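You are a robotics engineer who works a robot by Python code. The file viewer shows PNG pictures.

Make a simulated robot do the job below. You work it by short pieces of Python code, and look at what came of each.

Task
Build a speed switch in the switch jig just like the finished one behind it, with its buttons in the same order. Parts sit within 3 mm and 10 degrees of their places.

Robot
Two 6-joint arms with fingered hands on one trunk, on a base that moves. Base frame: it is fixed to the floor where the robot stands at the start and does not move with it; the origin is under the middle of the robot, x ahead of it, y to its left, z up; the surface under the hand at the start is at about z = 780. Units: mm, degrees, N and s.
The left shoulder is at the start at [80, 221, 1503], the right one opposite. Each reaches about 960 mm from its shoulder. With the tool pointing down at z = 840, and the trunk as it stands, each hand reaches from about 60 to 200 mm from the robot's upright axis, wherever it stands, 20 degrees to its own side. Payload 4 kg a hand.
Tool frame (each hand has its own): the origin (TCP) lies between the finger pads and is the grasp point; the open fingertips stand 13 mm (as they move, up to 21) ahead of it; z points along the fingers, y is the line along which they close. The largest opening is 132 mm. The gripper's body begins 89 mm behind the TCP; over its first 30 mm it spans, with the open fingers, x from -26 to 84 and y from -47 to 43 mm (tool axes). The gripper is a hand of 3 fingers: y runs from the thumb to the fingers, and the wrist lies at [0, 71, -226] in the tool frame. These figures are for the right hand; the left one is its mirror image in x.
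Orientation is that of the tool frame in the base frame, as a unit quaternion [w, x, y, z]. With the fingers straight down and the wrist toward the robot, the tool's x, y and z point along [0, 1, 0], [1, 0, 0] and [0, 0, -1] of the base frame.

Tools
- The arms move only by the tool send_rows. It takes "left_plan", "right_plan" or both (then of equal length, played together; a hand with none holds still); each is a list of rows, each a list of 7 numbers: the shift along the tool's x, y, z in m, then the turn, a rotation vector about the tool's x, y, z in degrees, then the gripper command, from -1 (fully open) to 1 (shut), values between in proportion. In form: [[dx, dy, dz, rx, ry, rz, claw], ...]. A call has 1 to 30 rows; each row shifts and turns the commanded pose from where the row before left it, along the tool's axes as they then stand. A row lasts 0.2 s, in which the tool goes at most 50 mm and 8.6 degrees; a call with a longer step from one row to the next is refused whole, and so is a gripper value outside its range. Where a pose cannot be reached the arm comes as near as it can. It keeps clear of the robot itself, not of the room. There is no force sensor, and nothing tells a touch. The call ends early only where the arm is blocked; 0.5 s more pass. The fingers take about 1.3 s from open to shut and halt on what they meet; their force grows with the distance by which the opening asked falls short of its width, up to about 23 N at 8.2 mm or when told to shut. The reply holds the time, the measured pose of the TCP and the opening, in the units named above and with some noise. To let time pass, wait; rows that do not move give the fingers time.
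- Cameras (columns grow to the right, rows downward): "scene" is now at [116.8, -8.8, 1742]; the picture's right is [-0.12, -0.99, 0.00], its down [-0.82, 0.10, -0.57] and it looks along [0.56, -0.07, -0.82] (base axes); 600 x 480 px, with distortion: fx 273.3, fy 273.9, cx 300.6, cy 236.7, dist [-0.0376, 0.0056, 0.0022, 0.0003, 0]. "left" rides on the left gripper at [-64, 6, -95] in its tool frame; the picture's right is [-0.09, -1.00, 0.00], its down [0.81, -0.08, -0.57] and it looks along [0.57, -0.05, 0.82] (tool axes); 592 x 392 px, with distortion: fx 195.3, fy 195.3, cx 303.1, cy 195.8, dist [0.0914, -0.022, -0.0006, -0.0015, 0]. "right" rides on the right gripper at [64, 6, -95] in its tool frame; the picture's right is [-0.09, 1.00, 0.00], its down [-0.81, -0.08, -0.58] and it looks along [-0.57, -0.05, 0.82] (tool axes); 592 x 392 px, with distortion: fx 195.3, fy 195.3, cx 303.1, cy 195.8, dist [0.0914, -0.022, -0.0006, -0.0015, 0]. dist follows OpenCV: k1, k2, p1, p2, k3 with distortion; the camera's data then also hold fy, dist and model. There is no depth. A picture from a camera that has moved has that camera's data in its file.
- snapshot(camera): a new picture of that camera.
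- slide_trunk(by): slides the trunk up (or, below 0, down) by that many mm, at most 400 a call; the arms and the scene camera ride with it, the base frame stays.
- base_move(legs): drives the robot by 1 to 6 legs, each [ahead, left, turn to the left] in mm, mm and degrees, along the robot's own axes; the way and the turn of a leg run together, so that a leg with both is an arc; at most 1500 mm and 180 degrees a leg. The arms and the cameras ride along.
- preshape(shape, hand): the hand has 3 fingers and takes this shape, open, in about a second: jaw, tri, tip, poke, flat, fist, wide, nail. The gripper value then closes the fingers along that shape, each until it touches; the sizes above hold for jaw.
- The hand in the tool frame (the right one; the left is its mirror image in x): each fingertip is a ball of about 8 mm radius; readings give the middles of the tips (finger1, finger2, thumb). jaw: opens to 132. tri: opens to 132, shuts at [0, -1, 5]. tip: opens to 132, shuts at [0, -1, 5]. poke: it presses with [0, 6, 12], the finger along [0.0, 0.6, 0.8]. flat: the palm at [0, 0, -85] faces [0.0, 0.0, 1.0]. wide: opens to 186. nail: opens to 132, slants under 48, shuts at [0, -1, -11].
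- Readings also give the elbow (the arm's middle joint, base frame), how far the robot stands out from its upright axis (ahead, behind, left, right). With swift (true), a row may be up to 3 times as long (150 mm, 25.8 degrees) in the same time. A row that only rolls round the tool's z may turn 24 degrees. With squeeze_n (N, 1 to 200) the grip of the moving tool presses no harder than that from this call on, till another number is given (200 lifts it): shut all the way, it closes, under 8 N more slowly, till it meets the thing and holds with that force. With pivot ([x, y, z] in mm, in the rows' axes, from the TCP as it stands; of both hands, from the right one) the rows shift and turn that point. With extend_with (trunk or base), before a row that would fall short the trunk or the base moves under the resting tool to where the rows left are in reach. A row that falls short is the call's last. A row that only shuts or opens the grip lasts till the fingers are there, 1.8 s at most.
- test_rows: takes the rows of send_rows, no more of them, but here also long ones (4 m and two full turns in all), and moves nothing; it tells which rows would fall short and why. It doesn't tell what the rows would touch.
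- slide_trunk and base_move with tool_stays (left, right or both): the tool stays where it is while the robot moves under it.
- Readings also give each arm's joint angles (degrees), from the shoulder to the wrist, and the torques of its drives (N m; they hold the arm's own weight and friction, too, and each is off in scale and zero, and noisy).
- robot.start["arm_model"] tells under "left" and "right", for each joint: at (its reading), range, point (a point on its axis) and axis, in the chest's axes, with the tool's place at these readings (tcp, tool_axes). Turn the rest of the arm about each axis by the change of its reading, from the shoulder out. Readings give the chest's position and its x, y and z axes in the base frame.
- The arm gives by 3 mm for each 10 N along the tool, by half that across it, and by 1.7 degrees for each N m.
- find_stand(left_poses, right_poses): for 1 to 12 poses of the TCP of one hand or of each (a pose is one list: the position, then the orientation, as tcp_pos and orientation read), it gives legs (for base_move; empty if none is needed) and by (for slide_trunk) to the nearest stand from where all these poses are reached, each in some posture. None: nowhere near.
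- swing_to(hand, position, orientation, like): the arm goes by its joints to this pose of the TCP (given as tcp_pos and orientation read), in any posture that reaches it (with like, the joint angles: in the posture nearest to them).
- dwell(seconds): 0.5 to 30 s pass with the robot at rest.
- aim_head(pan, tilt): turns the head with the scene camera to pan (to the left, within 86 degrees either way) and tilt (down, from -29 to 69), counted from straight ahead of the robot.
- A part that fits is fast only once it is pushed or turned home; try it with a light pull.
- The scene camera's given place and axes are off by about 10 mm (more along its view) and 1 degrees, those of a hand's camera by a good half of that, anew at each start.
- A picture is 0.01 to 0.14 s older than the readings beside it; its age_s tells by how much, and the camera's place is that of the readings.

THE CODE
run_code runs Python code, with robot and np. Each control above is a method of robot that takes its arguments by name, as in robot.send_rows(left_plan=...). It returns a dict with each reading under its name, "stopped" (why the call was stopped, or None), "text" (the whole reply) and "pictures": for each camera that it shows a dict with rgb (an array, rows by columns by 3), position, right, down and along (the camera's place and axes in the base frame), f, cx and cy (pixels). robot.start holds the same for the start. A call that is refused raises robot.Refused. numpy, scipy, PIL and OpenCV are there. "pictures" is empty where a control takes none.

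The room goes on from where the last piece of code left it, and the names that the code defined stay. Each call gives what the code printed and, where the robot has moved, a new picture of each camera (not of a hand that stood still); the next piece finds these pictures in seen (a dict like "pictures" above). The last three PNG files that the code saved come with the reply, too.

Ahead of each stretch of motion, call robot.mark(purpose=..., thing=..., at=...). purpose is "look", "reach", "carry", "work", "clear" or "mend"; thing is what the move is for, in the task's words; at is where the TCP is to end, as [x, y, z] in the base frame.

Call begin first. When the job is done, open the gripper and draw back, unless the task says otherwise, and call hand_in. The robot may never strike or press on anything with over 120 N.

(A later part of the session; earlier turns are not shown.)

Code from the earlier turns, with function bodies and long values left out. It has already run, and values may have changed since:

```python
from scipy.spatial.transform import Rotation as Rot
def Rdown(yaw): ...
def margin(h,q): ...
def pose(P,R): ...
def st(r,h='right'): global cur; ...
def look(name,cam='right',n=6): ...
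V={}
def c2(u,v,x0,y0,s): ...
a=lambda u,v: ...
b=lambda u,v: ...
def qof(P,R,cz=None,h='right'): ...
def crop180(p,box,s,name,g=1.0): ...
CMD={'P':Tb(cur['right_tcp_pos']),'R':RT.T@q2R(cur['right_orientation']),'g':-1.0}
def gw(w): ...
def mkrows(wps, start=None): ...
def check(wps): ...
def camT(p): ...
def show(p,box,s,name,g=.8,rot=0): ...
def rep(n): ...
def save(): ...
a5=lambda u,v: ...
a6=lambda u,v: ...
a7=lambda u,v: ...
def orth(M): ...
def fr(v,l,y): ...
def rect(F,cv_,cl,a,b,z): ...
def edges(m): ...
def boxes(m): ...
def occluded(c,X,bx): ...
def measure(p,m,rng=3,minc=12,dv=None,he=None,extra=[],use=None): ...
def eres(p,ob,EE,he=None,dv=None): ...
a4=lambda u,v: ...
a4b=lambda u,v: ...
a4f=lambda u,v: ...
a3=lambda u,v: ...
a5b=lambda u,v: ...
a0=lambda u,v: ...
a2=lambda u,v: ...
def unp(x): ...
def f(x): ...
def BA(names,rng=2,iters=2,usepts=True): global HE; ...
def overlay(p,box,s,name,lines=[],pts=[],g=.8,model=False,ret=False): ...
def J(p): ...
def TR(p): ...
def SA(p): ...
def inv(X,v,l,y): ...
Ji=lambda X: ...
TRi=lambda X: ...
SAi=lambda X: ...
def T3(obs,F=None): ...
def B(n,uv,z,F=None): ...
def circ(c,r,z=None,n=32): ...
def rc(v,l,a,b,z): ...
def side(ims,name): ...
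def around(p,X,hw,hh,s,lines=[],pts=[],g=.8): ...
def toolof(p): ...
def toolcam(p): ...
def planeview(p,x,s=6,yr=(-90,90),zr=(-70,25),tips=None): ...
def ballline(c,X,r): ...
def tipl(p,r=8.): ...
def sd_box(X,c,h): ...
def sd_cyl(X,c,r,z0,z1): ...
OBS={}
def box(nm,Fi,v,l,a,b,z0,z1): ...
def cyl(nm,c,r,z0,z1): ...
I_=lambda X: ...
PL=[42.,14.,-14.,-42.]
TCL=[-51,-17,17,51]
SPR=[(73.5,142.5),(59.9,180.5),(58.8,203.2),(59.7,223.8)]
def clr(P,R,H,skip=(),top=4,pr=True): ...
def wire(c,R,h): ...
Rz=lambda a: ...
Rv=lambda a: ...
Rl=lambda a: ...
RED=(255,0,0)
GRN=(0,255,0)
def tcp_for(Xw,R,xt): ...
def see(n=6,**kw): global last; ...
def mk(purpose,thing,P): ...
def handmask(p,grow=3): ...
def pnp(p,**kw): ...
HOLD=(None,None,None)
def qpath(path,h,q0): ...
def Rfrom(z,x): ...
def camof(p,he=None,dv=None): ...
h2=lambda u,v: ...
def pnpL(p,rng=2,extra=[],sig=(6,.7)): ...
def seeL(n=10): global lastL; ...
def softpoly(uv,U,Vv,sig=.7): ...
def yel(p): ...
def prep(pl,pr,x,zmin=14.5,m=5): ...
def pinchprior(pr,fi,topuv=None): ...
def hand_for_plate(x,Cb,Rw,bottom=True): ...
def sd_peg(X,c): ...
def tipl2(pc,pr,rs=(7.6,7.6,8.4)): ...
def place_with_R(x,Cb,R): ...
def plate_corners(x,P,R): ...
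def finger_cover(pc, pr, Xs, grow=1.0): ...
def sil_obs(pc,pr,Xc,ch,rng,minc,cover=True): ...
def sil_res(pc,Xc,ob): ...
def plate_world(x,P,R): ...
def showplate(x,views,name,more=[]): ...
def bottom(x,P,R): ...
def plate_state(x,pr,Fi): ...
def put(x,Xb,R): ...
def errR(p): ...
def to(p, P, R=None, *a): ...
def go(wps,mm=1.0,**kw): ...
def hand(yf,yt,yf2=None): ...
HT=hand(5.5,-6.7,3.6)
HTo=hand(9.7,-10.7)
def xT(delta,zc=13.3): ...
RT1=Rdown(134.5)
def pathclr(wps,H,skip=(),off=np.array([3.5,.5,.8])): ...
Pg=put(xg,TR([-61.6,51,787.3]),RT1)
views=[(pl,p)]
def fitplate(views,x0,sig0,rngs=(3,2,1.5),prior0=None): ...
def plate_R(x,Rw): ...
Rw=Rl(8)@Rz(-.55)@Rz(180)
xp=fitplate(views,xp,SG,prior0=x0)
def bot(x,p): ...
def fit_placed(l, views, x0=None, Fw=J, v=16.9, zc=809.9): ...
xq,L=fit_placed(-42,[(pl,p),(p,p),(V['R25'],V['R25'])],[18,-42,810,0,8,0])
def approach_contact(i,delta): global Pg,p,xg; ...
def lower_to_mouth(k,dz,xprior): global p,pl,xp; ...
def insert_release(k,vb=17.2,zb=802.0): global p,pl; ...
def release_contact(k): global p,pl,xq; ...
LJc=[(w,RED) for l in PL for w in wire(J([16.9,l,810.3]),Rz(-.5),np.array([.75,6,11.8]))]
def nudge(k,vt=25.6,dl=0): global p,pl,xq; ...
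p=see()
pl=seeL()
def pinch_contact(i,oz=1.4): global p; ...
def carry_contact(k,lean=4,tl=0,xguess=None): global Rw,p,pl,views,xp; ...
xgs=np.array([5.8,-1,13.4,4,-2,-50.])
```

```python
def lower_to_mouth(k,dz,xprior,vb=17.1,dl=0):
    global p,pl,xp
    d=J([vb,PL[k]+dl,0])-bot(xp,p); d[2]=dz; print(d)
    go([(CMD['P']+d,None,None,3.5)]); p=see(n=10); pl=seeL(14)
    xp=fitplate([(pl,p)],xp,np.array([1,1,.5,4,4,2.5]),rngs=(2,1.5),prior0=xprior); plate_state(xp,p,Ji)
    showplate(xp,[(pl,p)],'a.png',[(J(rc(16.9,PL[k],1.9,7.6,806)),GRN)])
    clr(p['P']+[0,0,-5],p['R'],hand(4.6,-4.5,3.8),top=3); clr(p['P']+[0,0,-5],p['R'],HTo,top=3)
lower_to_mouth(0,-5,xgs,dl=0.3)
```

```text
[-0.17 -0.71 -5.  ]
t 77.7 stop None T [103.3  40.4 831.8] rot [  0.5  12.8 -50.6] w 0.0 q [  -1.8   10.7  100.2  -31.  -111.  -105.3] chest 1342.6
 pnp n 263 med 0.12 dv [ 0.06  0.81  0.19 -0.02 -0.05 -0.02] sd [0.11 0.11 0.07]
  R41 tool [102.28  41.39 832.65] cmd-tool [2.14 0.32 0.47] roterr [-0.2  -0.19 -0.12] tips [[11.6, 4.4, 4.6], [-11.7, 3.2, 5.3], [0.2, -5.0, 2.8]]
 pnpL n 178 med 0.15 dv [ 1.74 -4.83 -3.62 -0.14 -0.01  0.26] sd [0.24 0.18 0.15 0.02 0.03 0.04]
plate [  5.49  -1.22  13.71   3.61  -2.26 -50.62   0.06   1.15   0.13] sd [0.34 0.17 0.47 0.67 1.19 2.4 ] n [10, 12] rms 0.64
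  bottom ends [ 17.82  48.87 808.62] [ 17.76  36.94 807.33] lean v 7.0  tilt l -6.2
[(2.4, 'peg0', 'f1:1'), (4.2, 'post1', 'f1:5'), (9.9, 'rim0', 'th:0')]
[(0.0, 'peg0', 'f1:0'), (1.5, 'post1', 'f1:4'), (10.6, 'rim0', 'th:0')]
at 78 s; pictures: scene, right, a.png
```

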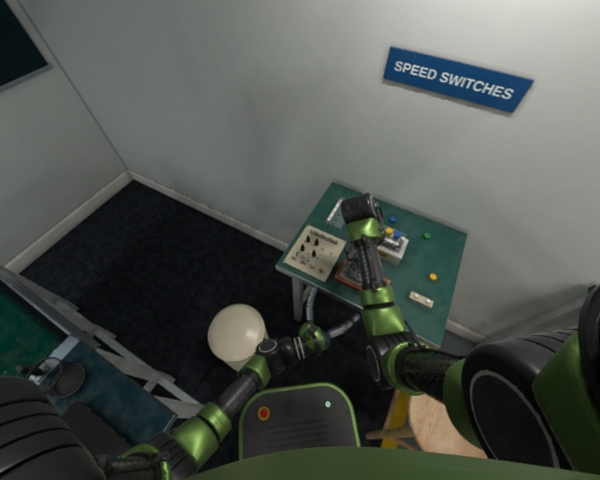

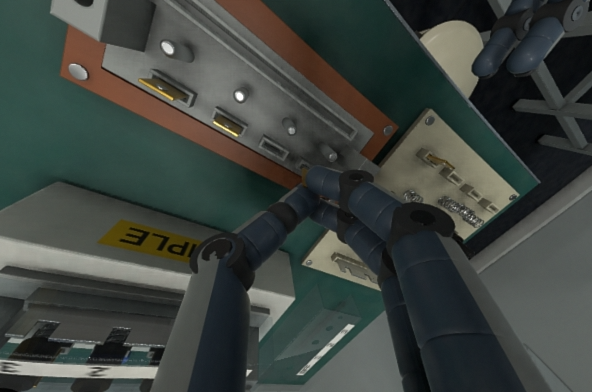

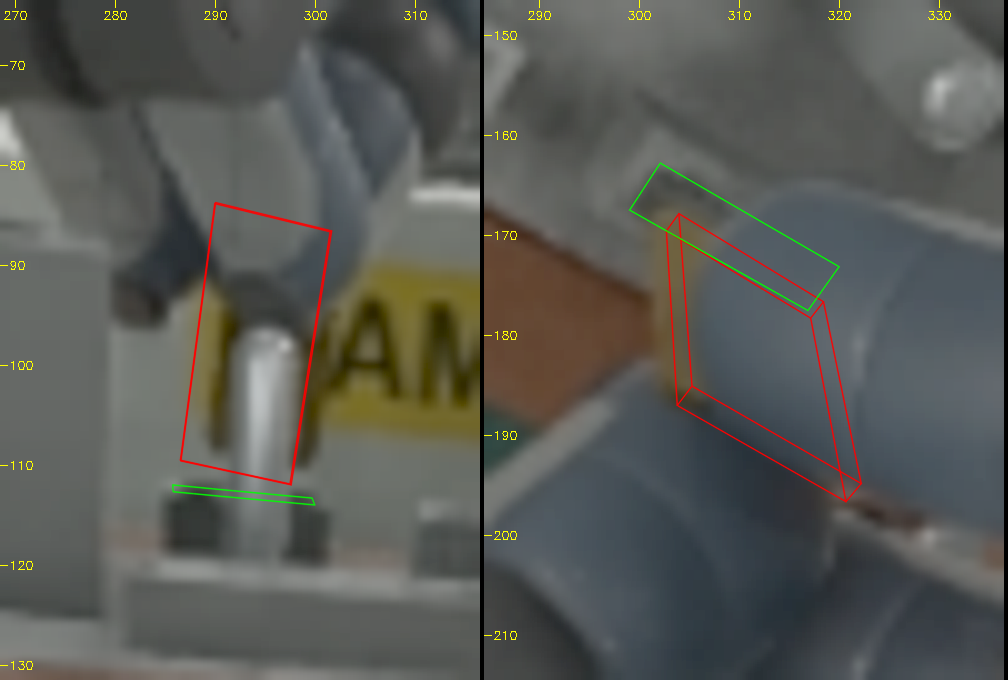

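```python
xp[6:9]=[-.3,-.9,1.3]; plate_state(xp,p,Ji)
insert_release(0,17.1,802.6)
```

```text
bottom ends [ 17.48  46.82 809.79] [ 17.42  34.89 808.5 ] lean v 7.0  tilt l -6.2
t 78.9 stop None T [103.1  42.2 825.1] rot [  0.5  12.8 -50.7] w 0.0 q [  -2.    10.5   99.4  -30.8 -110.3 -104.6] chest 1342.6
 pnp n 261 med 0.14 dv [-1.14 -0.8   0.31 -0.04 -0.03 -0.03] sd [0.1  0.11 0.07]
  R42 tool [101.35  42.67 826.24] cmd-tool [2.72 0.18 0.33] roterr [-0.21 -0.16 -0.14] tips [[11.6, 4.4, 4.6], [-11.7, 3.2, 5.3], [0.2, -5.0, 2.8]]
 pnpL n 174 med 0.14 dv [ 1.73 -4.84 -3.62 -0.14 -0.01  0.26] sd [0.23 0.18 0.15 0.02 0.04 0.04]
  bottom ends [ 16.53  48.09 803.39] [ 16.47  36.16 802.1 ] lean v 7.0  tilt l -6.2
at 79 s; pictures: scene, right, a.png
```

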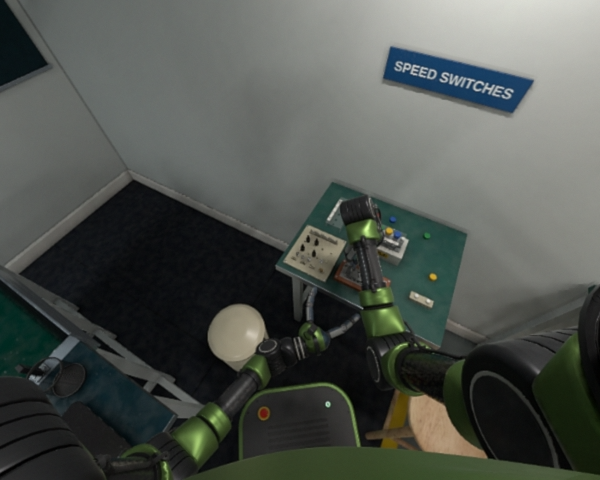

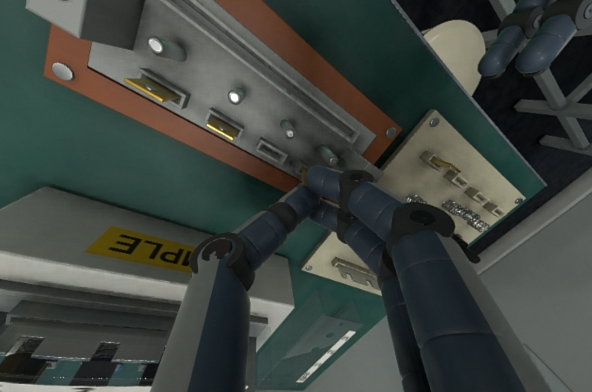

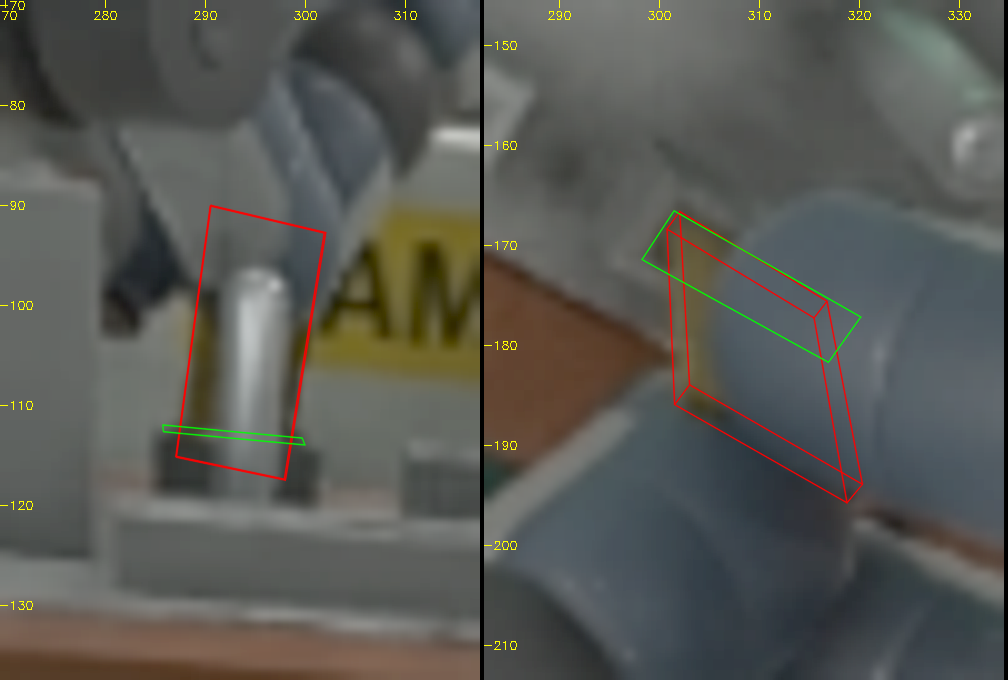

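```python
k=0; mk('clear','brass contact',p['P']+[0,0,7])
go([(None,None,gw(3.4)),(CMD['P']+[0,0,6],None,None,6)]); p=see(n=8); pl=seeL(10)
side([around(pl,J([16.9,PL[k],815]),24,24,12,LJc,g=.6),around(p,J([16.9,PL[k],815]),30,24,12,LJc,g=.6)],'a.png')
t=p['tips']; yt=t[2][1]; print(Ji(p['P']+p['R']@[0,yt,3.9]))
for dl in (-4,-2,0):
  for z in (826.5,828):
    Pn=tcp_for(J([17.2+np.sqrt(8.5**2-(z-822.3)**2)-.3,PL[k]+dl,z]),p['R'],(0,yt,3.9)); print(dl,z,end=' '); clr(Pn,p['R'],hand(t[0][1],yt,t[1][1]),top=3)
```

```text
t 80.5 stop None T [103.3  42.2 831.9] rot [  0.6  12.8 -50.6] w 3.9 q [  -2.    10.7  100.1  -31.  -111.  -105.1] chest 1342.6
 pnp n 265 med 0.12 dv [-0.49 -0.89 -0.55  0.01  0.02 -0.01] sd [0.11 0.1  0.07]
  R43 tool [101.79  42.83 832.07] cmd-tool [2.29 0.02 0.5 ] roterr [-0.18 -0.28 -0.1 ] tips [[12.1, 8.7, 5.1], [-12.3, 10.0, 3.9], [0.3, -11.1, 3.9]]
 pnpL n 176 med 0.15 dv [ 1.73 -4.85 -3.63 -0.14 -0.01  0.27] sd [0.23 0.18 0.15 0.02 0.04 0.04]
[ 30.89  36.99 826.06]
-4 826.5 [(-0.1, 'peg0', 'f1:0'), (1.4, 'post1', 'f2:2'), (12.4, 'rim0', 'th:0')]
-4 828 [(1.0, 'peg0', 'f1:0'), (1.1, 'post1', 'f2:1'), (13.7, 'rim0', 'th:0')]
-2 826.5 [(0.7, 'peg0', 'f1:0'), (1.0, 'post1', 'f1:1'), (12.4, 'rim0', 'th:0')]
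-2 828 [(1.1, 'post1', 'f2:1'), (1.8, 'peg0', 'f1:0'), (13.7, 'rim0', 'th:0')]
0 826.5 [(-0.8, 'post1', 'f1:1'), (1.8, 'peg0', 'f1:0'), (12.4, 'rim0', 'th:0')]
0 828 [(0.1, 'post1', 'f1:1'), (2.8, 'peg0', 'f1:0'), (13.7, 'rim0', 'th:0')]
at 81 s; pictures: scene, right, a.png
```

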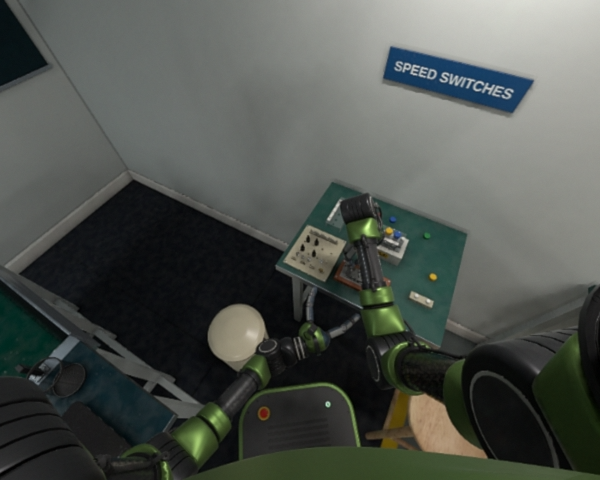

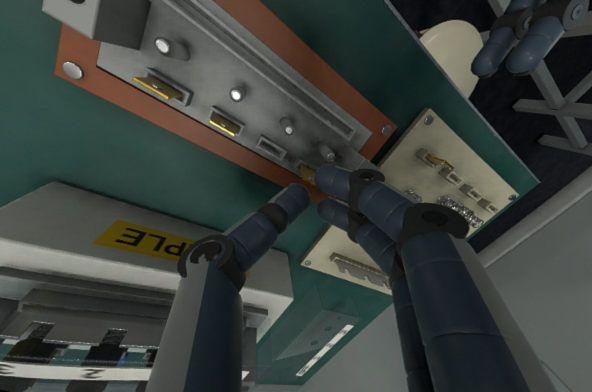

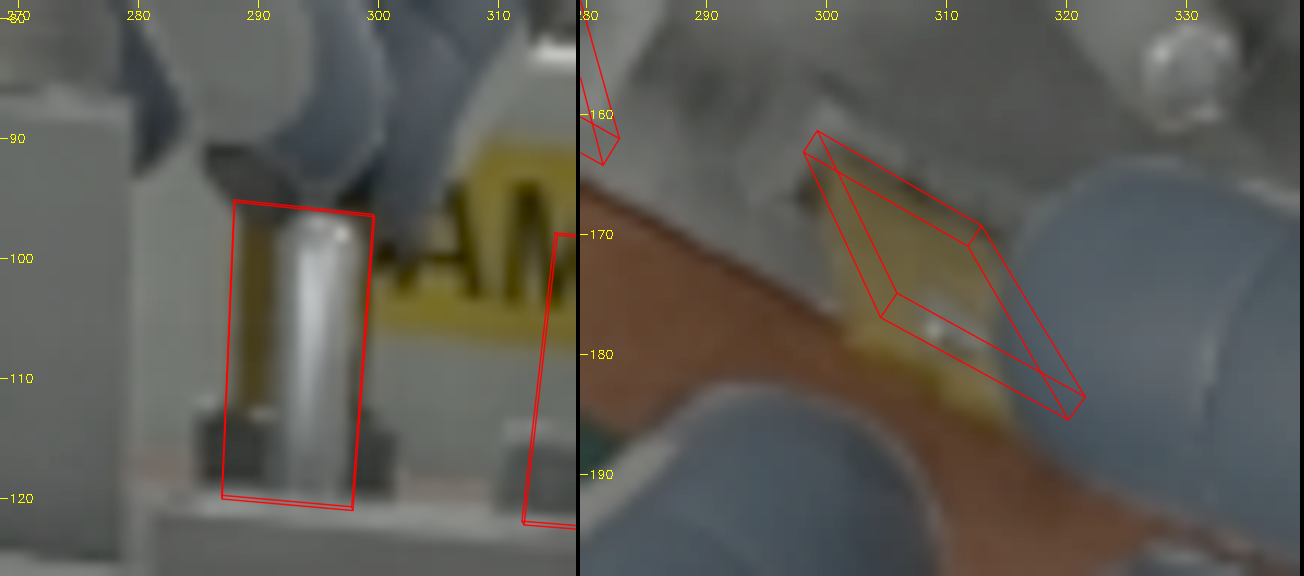

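```python
def nudge(k,vt=23.6,dl=-1.5,z=826.8):
    global p,pl,xq
    t=p['tips']; yt=t[2][1]; R=p['R']; Pn=tcp_for(J([vt,PL[k]+dl,z]),R,(0,yt,3.9))
    mk('work','brass contact',Pn)
    go([to(p,Pn,None,2.6)]); p=see(); print('thumb',Ji(p['P']+p['R']@[0,yt,3.9])); pl=seeL()
    side([around(pl,J([16.9,PL[k],815]),24,24,12,LJc,g=.6),around(p,J([16.9,PL[k],815]),30,24,12,LJc,g=.6)],'a.png')
nudge(0,23.4,-3,827)
```

```text
t 81.7 stop None T [ 95.5  42.7 832.6] rot [  0.5  12.8 -50.7] w 3.8 q [  -2.7   10.1  101.1  -31.1 -111.8 -104.7] chest 1342.7
 pnp n 263 med 0.1 dv [ 0.   -0.36  0.3  -0.1   0.03  0.04] sd [0.11 0.11 0.08]
  R44 tool [ 94.8   44.19 833.2 ] cmd-tool [1.81 0.74 0.3 ] roterr [-0.18 -0.26 -0.14] tips [[12.1, 8.7, 5.1], [-12.3, 10.0, 3.9], [0.3, -11.1, 3.9]]
thumb [ 23.88  38.28 827.19]
 pnpL n 176 med 0.15 dv [ 1.72 -4.88 -3.65 -0.14 -0.01  0.27] sd [0.23 0.18 0.15 0.02 0.04 0.04]
at 82 s; pictures: scene, right, a.png
```

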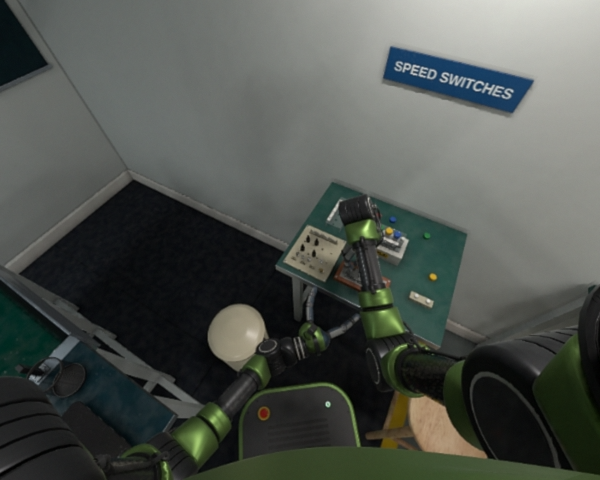

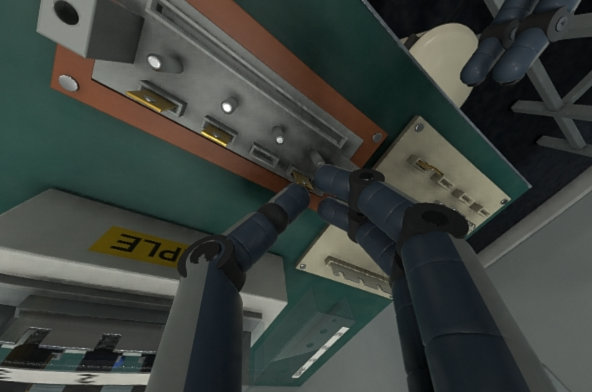

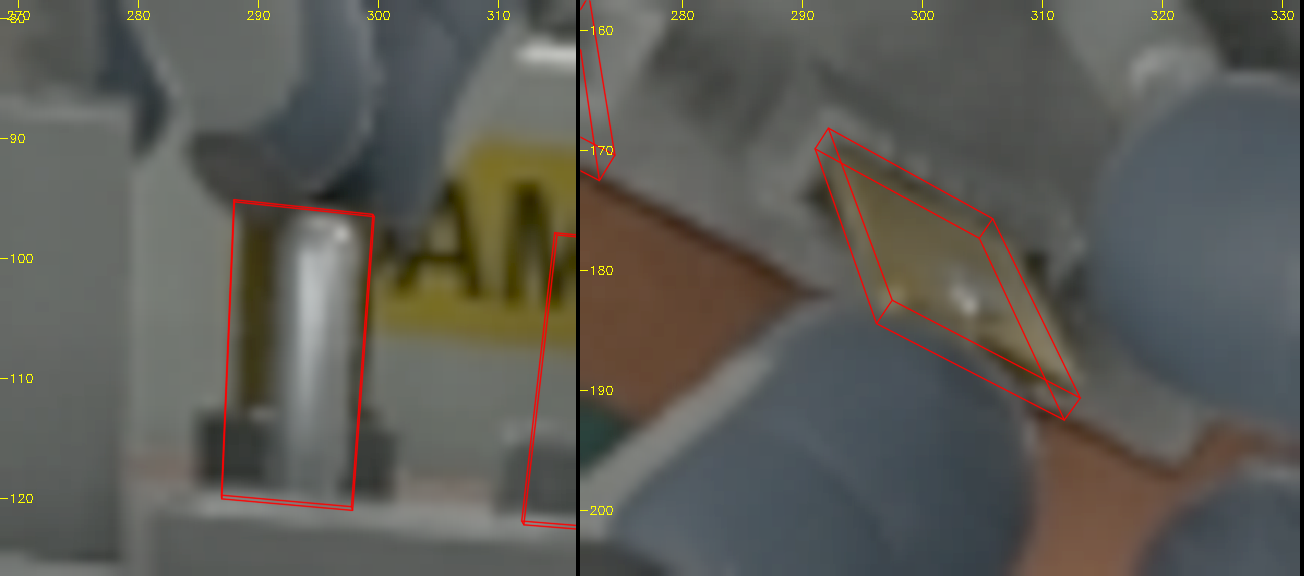

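```python
box('c0',Ji,16.9,42,.8,6,790,822)
xg=xT(1.5,14.3); xg[:2]+=[.4,.5]; Pg=put(xg,TR([-62.0,TCL[0],787.3]),RT1); O=np.array([2.7,.6,1.6])
wp=[(CMD['P']+[2,0,11],errR(p)@Rl(10)@Rdown(133),None,8),((90,70,858),Rl(3)@Rdown(138),gw(6),25),(Pg+O+[8,-12,32],Rl(-2)@Rdown(137),None,35),(Pg+O+[0,0,13],RT1,None,12)]
pathclr(wp,hand(11.5,-12.8),off=O); mk('reach','brass contact',Pg)
go(wp); p=see(); print('to go',Pg-p['P'])
LT=[(w,RED) for l in TCL[:1] for w in wire(TR([-61.6,l,799.1]),Rz(-.5),np.array([.75,6,11.8]))]
overlay(p,(250,130,380,240),8,'a.png',LT+tipl(p))
```

```text
clear [1.6, 4.7, 9.7, 15.5, 17.8, 21.5, 13.2, 7.2] margin [3, 3, 4, 6, 5, 5, 4, 4]
t 84.0 stop None T [ 48.1 132.2 827.3] rot [  0.1   0.1 -45.4] w 5.9 q [ -21.6   11.4   96.8  -42.5 -111.5  -92.9] chest 1342.7
 pnp n 214 med 0.1 dv [-0.53 -0.33  0.13  0.1  -0.02 -0.05] sd [0.1  0.12 0.18]
  R45 tool [ 45.61 133.07 827.27] cmd-tool [2.62 0.56 0.73] roterr [0.1  0.17 0.08] tips [[11.8, 10.5, 5.6], [-12.8, 11.1, 5.0], [-0.2, -11.7, 4.1]]
to go [ -0.08  -0.04 -13.87]
at 84 s; pictures: scene, right, a.png
```

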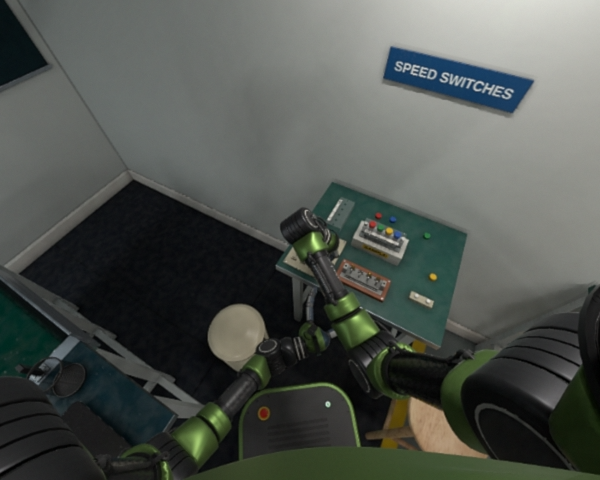

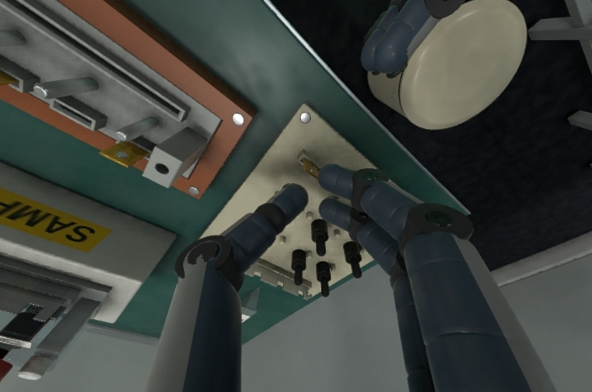

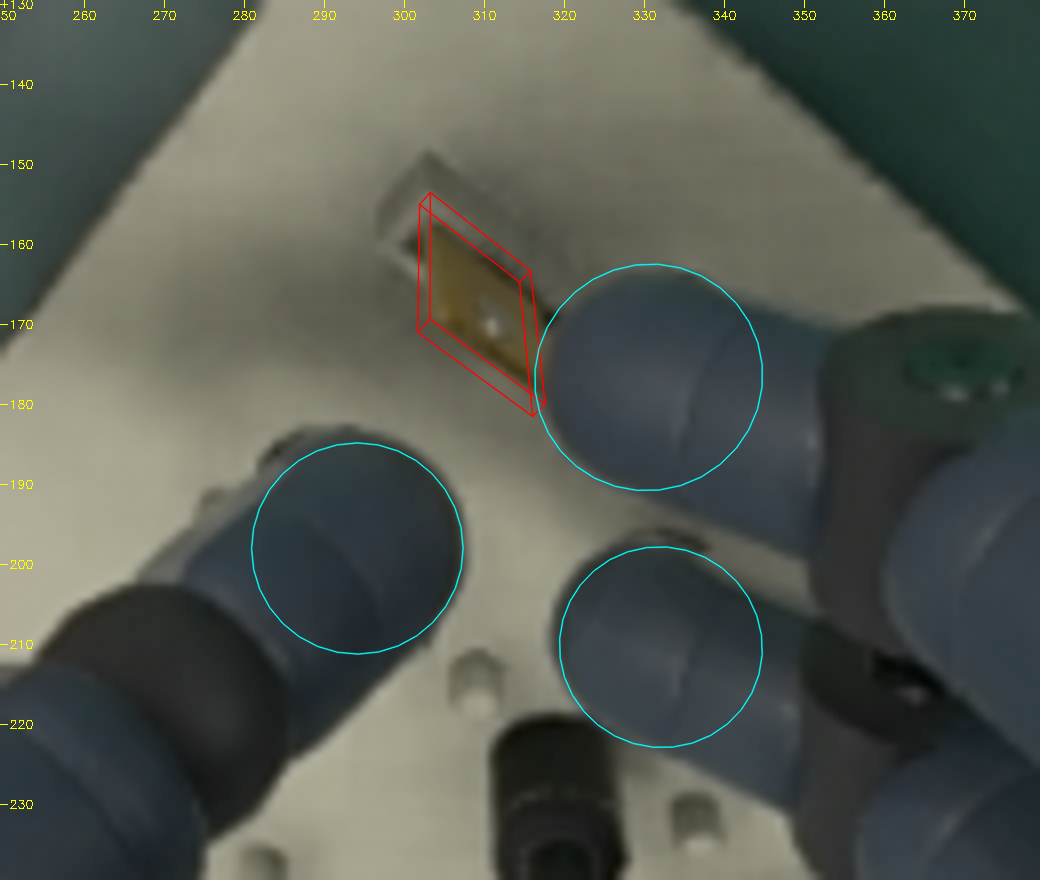

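```python
pinch_contact(0,1.0)
xgs=np.array([6.5,-1.3,13.0,5,-2.3,-50.])
carry_contact(1,4,0,xgs)
clr(p['P']+[0,0,-11],p['R'],hand(4.6,-4.5,3.8),top=3); clr(p['P']+[0,0,-11],p['R'],HTo,top=3)
```

```text
t 84.9 stop None T [ 46.7 132.6 814.5] rot [  0.    0.  -45.5] w 5.9 q [ -21.7   11.1   95.2  -42.  -110.1  -91.4] chest 1342.7
 pnp n 200 med 0.12 dv [ 0.2  -0.34 -0.07  0.02 -0.01 -0.  ] sd [0.09 0.11 0.18]
  R46 tool [ 45.45 133.13 814.8 ] cmd-tool [ 2.69  0.47 -0.4 ] roterr [0.17 0.27 0.14] tips [[11.8, 10.5, 5.6], [-12.8, 11.1, 5.0], [-0.2, -11.7, 4.1]]
err [ 0.08 -0.09 -1.4 ]
t 86.1 stop None T [ 47.6 132.2 813. ] rot [  0.1   0.1 -45.4] w 0.1 q [ -21.6   11.    95.   -41.9 -109.9  -91.3] chest 1343.0
 pnp n 196 med 0.14 dv [-0.03 -0.83 -1.18  0.02  0.04  0.  ] sd [0.09 0.11 0.18]
  R47 tool [ 45.83 132.91 813.04] cmd-tool [ 2.39  0.59 -0.04] roterr [0.18 0.23 0.18] tips [[11.9, 5.2, 4.4], [-11.7, 3.8, 3.4], [0.3, -5.0, 3.8]]
[ 0.3  -0.12 -0.36]
clear [12.0, 17.9, 27.1, 37.6, 24.3, 22.9, 22.8, 25.7, 19.1, 12.7, 6.8] margin [5, 4, 5, 5, 6, 8, 6, 5, 4, 4, 3]
t 88.8 stop None T [102.3  16.3 838.4] rot [ -4.2   8.6 -50.5] w 0.1 q [  -2.6    9.5  101.9  -37.7 -112.  -108.9] chest 1343.4
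 pnp n 291 med 0.14 dv [-0.63 -0.31 -0.45  0.1   0.03 -0.04] sd [0.12 0.11 0.09]
  R48 tool [100.14  17.28 837.97] cmd-tool [ 3.36  0.4  -0.34] roterr [-0.36  0.1   0.23] tips [[11.4, 4.4, 4.0], [-11.7, 3.8, 3.4], [0.3, -5.0, 3.8]]
 pnpL n 199 med 0.17 dv [ 1.74 -4.9  -3.57 -0.13  0.01  0.26] sd [0.23 0.18 0.14 0.02 0.03 0.04]
plate [  6.64  -1.62  13.48   4.96  -1.52 -50.12   0.     0.32  -0.35] sd [0.27 0.18 0.36 0.74 1.4  2.32] n [7, 14] rms 0.47
  bottom ends [ 16.22  19.95 813.15] [ 16.31   7.95 813.37] lean v 4.5  tilt l 1.0
[(0.6, 'peg1', 'f1:0'), (2.2, 'c0', 'f2:3'), (9.0, 'rim1', 'th:0')]
[(-0.9, 'c0', 'f2:2'), (-0.8, 'peg1', 'f1:0'), (6.7, 'post1', 'f2:8')]
at 89 s; pictures: scene, right, b.png, a.png
```

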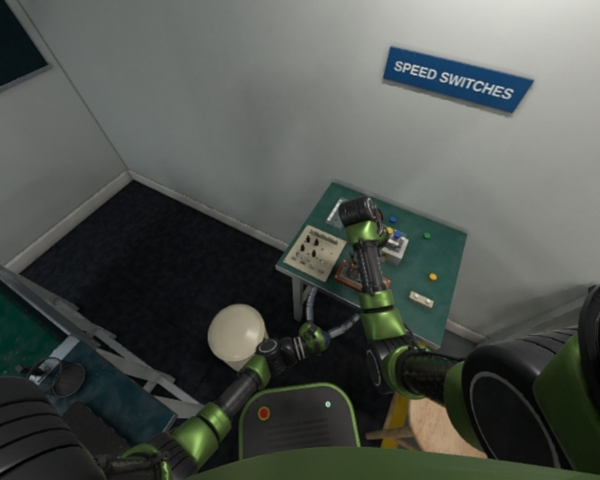

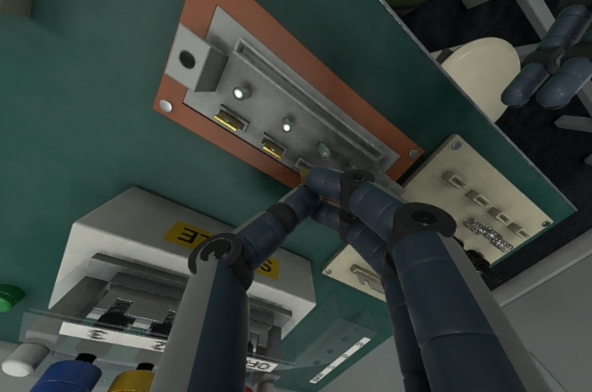

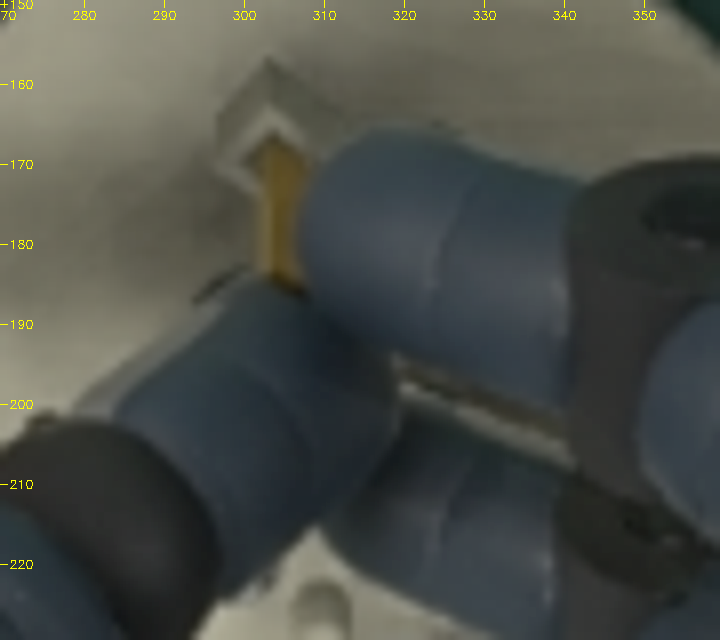

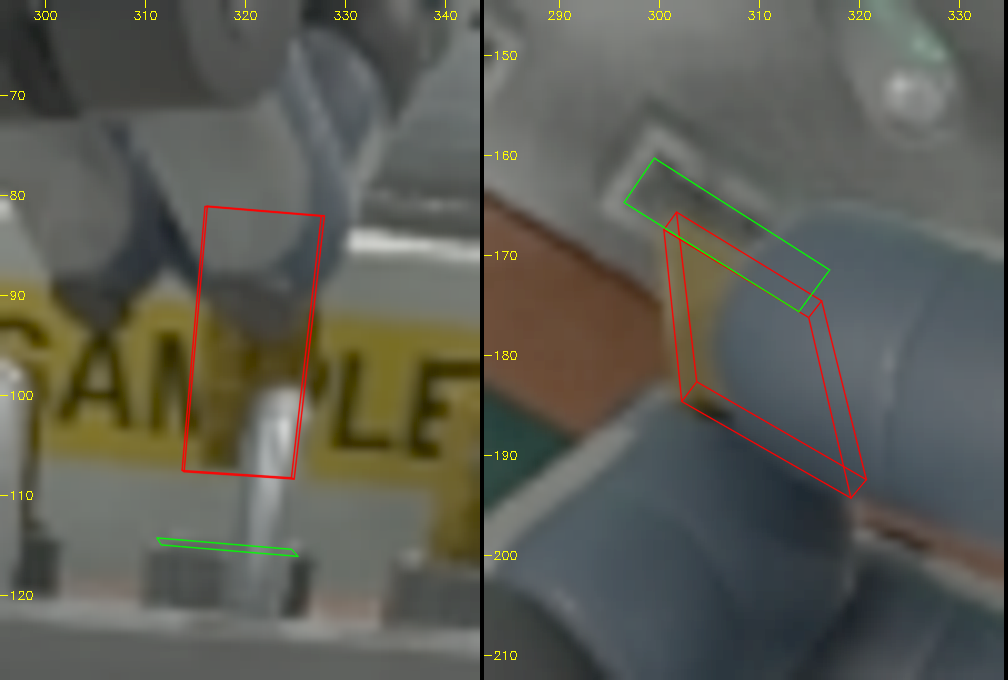

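```python
k=1; xp[6:9]=0
R=Rl(1.5)@Rv(3)@p['R']; P=put(xp,J([17.1,14,808.3]),R)
clr(P+[0,0,-5.7],R,hand(4.6,-4.5,3.8),top=3); clr(P+[0,0,-5.7],R,HTo,top=3)
go([to(p,P,R,3.5)]); p=see(n=10); pl=seeL(14); plate_state(xp,p,Ji)
showplate(xp,[(pl,p)],'a.png',[(J(rc(16.9,PL[k],1.9,7.6,806)),GRN)])
```

```text
[(1.9, 'peg1', 'f1:1'), (4.0, 'c0', 'f2:3'), (9.3, 'rim1', 'th:0')]
[(0.1, 'peg1', 'f1:0'), (0.8, 'c0', 'f2:1'), (9.6, 'post1', 'f2:8')]
t 89.7 stop None T [104.3  15.7 833.3] rot [ -2.   11.3 -49.9] w 0.1 q [  -0.6    9.2  101.9  -33.7 -110.7 -108.8] chest 1343.4
 pnp n 288 med 0.13 dv [-0.68  0.61 -0.31 -0.06  0.04  0.09] sd [0.11 0.1  0.08]
  R49 tool [102.39  16.94 832.76] cmd-tool [ 2.6  -0.19 -0.37] roterr [-0.15 -0.07  0.26] tips [[11.4, 4.4, 4.0], [-11.7, 3.8, 3.4], [0.3, -5.0, 3.8]]
 pnpL n 197 med 0.16 dv [ 1.72 -4.95 -3.5  -0.13  0.02  0.26] sd [0.23 0.17 0.14 0.02 0.03 0.04]
  bottom ends [ 17.89  20.67 808.52] [ 17.97   8.68 808.06] lean v 5.8  tilt l -2.2
at 90 s; pictures: scene, right, a.png
```

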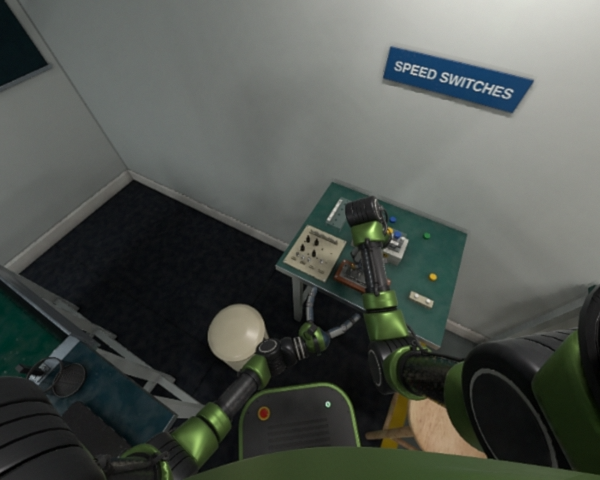

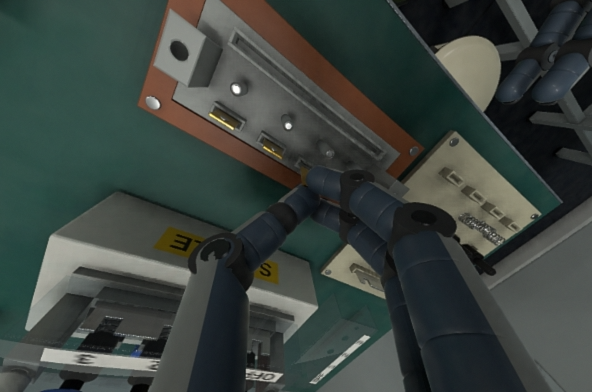

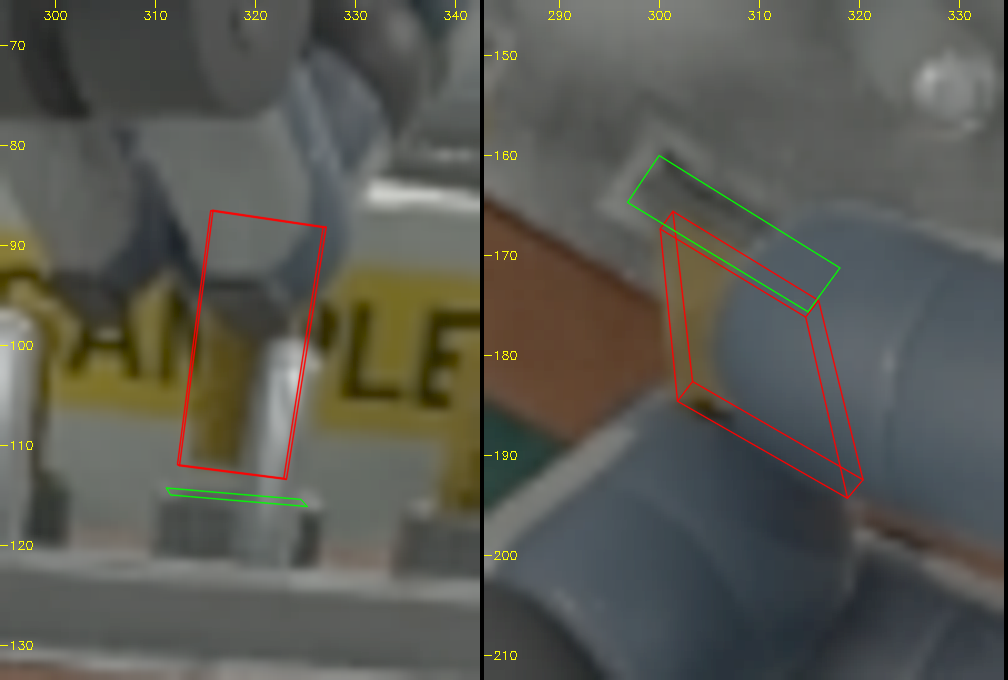

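```python
xp[6:9]=[-.1,-.8,.7]
insert_release(1,17.2,802.8)
```

```text
t 90.7 stop None T [102.3  16.  825.8] rot [ -2.   11.3 -50. ] w 0.1 q [  -0.6    8.9  101.1  -33.5 -109.9 -108.1] chest 1343.3
 pnp n 282 med 0.15 dv [-0.09  0.49 -0.17  0.02  0.06  0.1 ] sd [0.1  0.09 0.08]
  R50 tool [101.7   17.28 825.81] cmd-tool [ 2.65 -0.4   0.39] roterr [-0.14 -0.06  0.25] tips [[11.4, 4.4, 4.0], [-11.7, 3.8, 3.4], [0.3, -5.0, 3.8]]
 pnpL n 191 med 0.17 dv [ 1.69 -4.91 -3.46 -0.13  0.03  0.26] sd [0.24 0.17 0.14 0.02 0.03 0.04]
  bottom ends [ 17.11  20.22 802.27] [ 17.19   8.23 801.81] lean v 5.8  tilt l -2.2
at 91 s; pictures: scene, right, a.png
```

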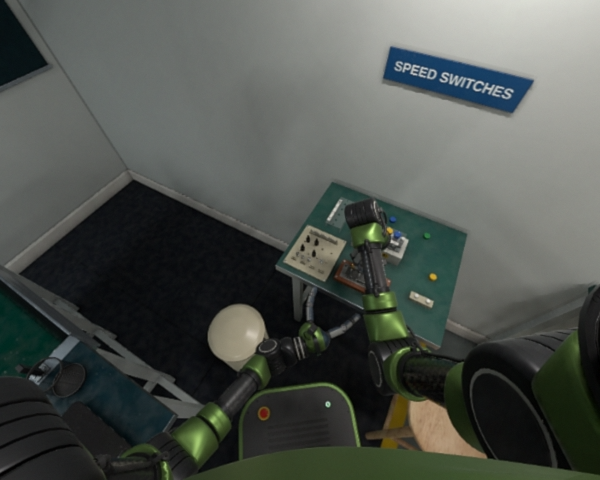

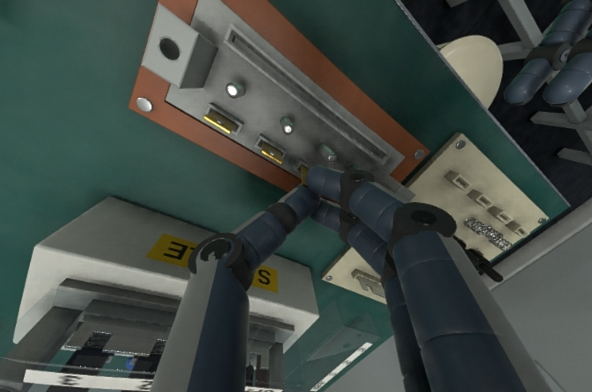

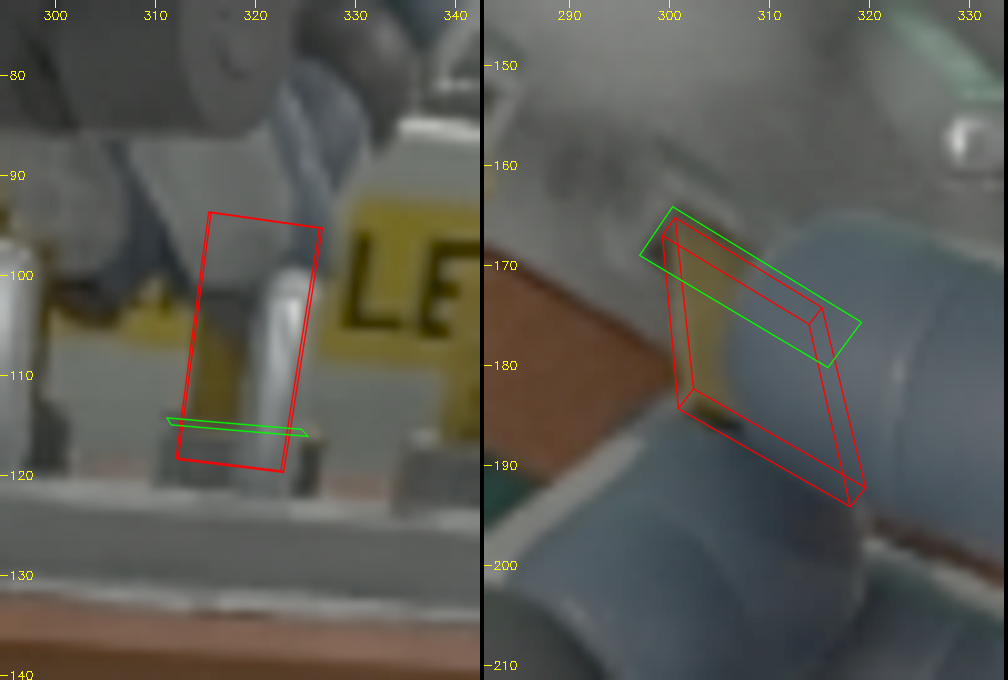

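```python
mk('clear','brass contact',p['P']+[0,0,7])
go([(None,None,gw(3.4)),(CMD['P']+[0,0,6.5],None,None,6.5)]); p=see(n=8); pl=seeL(10)
side([around(pl,J([16.9,PL[k],815]),24,24,12,LJc,g=.6),around(p,J([16.9,PL[k],815]),40,24,12,LJc,g=.6)],'a.png')
t=p['tips']; yt=t[2][1]; print(Ji(p['P']+p['R']@[0,yt,3.9]))
for tl in (0,6,12):
  for dl in (-4,-2):
    R=Rv(tl)@p['R']; Pn=tcp_for(J([23.8,PL[k]+dl,827]),R,(0,yt,3.9)); print(tl,dl,round(margin('right',qof(Pn,R))),end=' '); clr(Pn,R,hand(t[0][1],yt,t[1][1]),top=3)
```

```text
t 92.3 stop None T [104.1  15.9 831.8] rot [ -2.   11.3 -49.9] w 2.8 q [  -0.6    9.2  101.9  -33.7 -110.7 -108.8] chest 1343.3
 pnp n 287 med 0.14 dv [-1.19  0.02  0.66 -0.05  0.07  0.05] sd [0.11 0.1  0.08]
  R51 tool [102.55  17.2  832.51] cmd-tool [ 1.8  -0.32  0.19] roterr [-0.1  -0.13  0.25] tips [[11.8, 9.6, 5.0], [-12.1, 9.0, 4.2], [-0.4, -10.6, 3.7]]
 pnpL n 195 med 0.16 dv [ 1.67 -4.9  -3.43 -0.13  0.05  0.27] sd [0.23 0.17 0.14 0.02 0.03 0.04]
[ 31.76  11.58 827.01]
0 -4 4 [(-0.4, 'c0', 'f2:0'), (-0.2, 'peg1', 'f1:0'), (10.8, 'c2', 'th:2')]
0 -2 4 [(-1.1, 'c0', 'f2:0'), (0.6, 'peg1', 'f1:0'), (10.2, 'post1', 'f2:6')]
6 -4 6 [(0.4, 'peg1', 'f1:0'), (1.7, 'c0', 'f2:0'), (10.4, 'c2', 'th:2')]
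6 -2 6 [(1.1, 'peg1', 'f1:0'), (1.2, 'c0', 'f2:0'), (12.0, 'c2', 'th:3')]
12 -4 9 [(0.9, 'peg1', 'f1:0'), (4.0, 'c0', 'f2:0'), (10.0, 'c2', 'th:3')]
12 -2 9 [(1.5, 'peg1', 'f1:0'), (3.5, 'c0', 'f2:0'), (11.5, 'c2', 'th:3')]
at 92 s; pictures: scene, right, a.png
```

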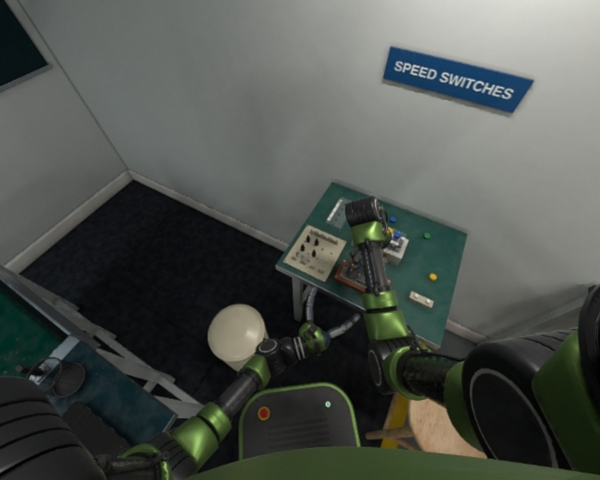

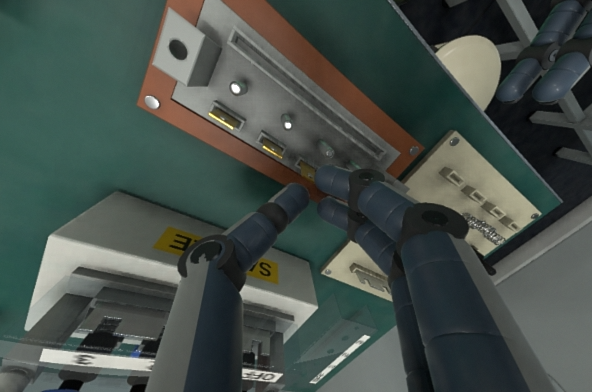

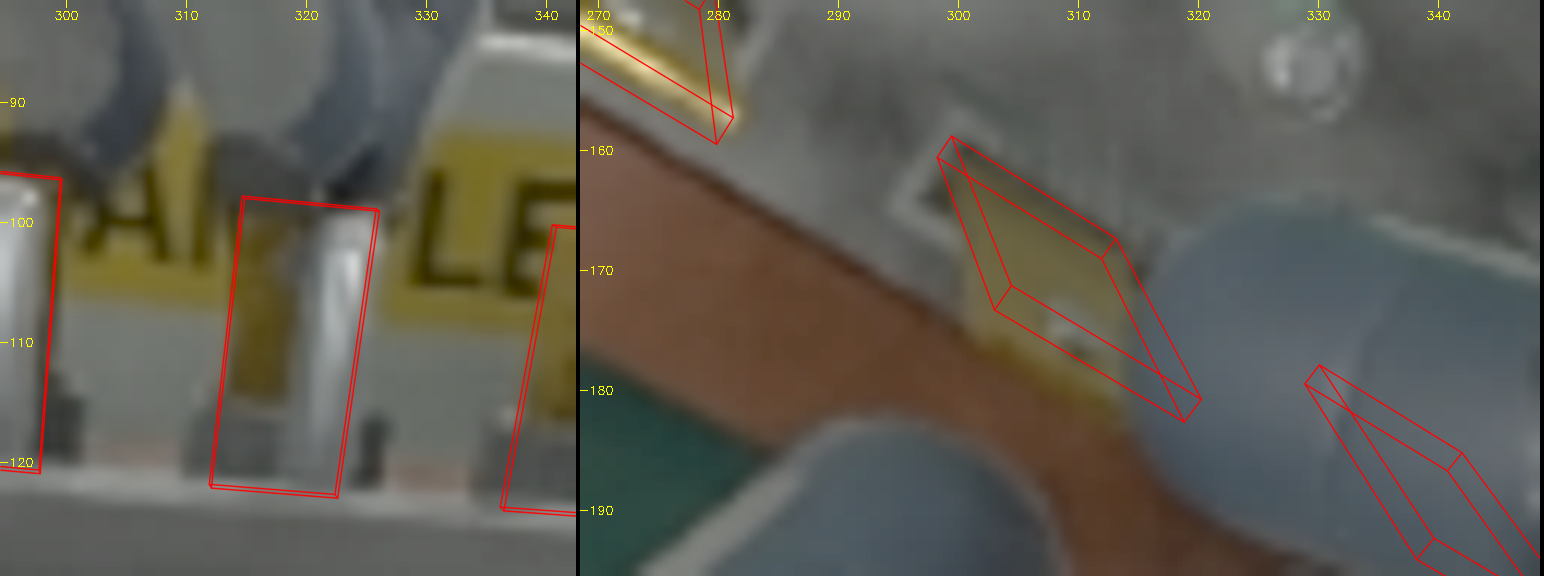

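```python
R=Rv(10)@p['R']; Pm=tcp_for(J([29,12,827.3]),R,(0,yt,3.9)); Pn=tcp_for(J([23.5,12,827]),R,(0,yt,3.9))
mk('work','brass contact',Pn)
go([to(p,Pm,R,3,5),to(p,Pn,R,2.8)]); p=see(); print('thumb',Ji(p['P']+p['R']@[0,yt,3.9])); pl=seeL()
side([around(pl,J([16.9,PL[k],815]),24,24,12,LJc,g=.6),around(p,J([16.9,PL[k],815]),30,24,12,LJc,g=.6)],'a.png')
box('c1',Ji,16.9,14,.8,6,790,822.3)
# springs and plungers from the earlier views
side([around(V['R20'],np.array([70,195,797.]),60,50,6,[(circ((*c,z),5),GRN) for c in SPR for z in (787.3,799.7)]),around(V['R29'],np.array([75,175,797.]),55,50,6,[(circ((*c,z),5),GRN) for c in SPR for z in (787.3,799.7)])],'b.png')
overlay(pl,(30,60,215,135),8,'c.png',[(circ((*c,z),5),GRN) for c in SPR for z in (787.3,799.7)],g=.65)
```

```text
t 93.7 stop None T [ 95.1  14.6 832.7] rot [  7.3  15.7 -48.9] w 2.8 q [   3.7    5.   107.9  -24.  -107.2 -107.7] chest 1343.4
 pnp n 269 med 0.13 dv [ 0.51  0.24 -0.19 -0.02 -0.02 -0.07] sd [0.1 0.1 0.1]
  R52 tool [ 94.21  15.97 833.51] cmd-tool [1.88 0.34 0.47] roterr [-0.06  0.1   0.2 ] tips [[11.8, 9.6, 5.0], [-12.1, 9.0, 4.2], [-0.4, -10.6, 3.7]]
thumb [ 23.39  11.34 826.7 ]
 pnpL n 202 med 0.15 dv [ 1.66 -5.03 -3.38 -0.12  0.05  0.27] sd [0.23 0.16 0.14 0.02 0.03 0.04]
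at 94 s; pictures: scene, right, a.png, b.png, c.png
```

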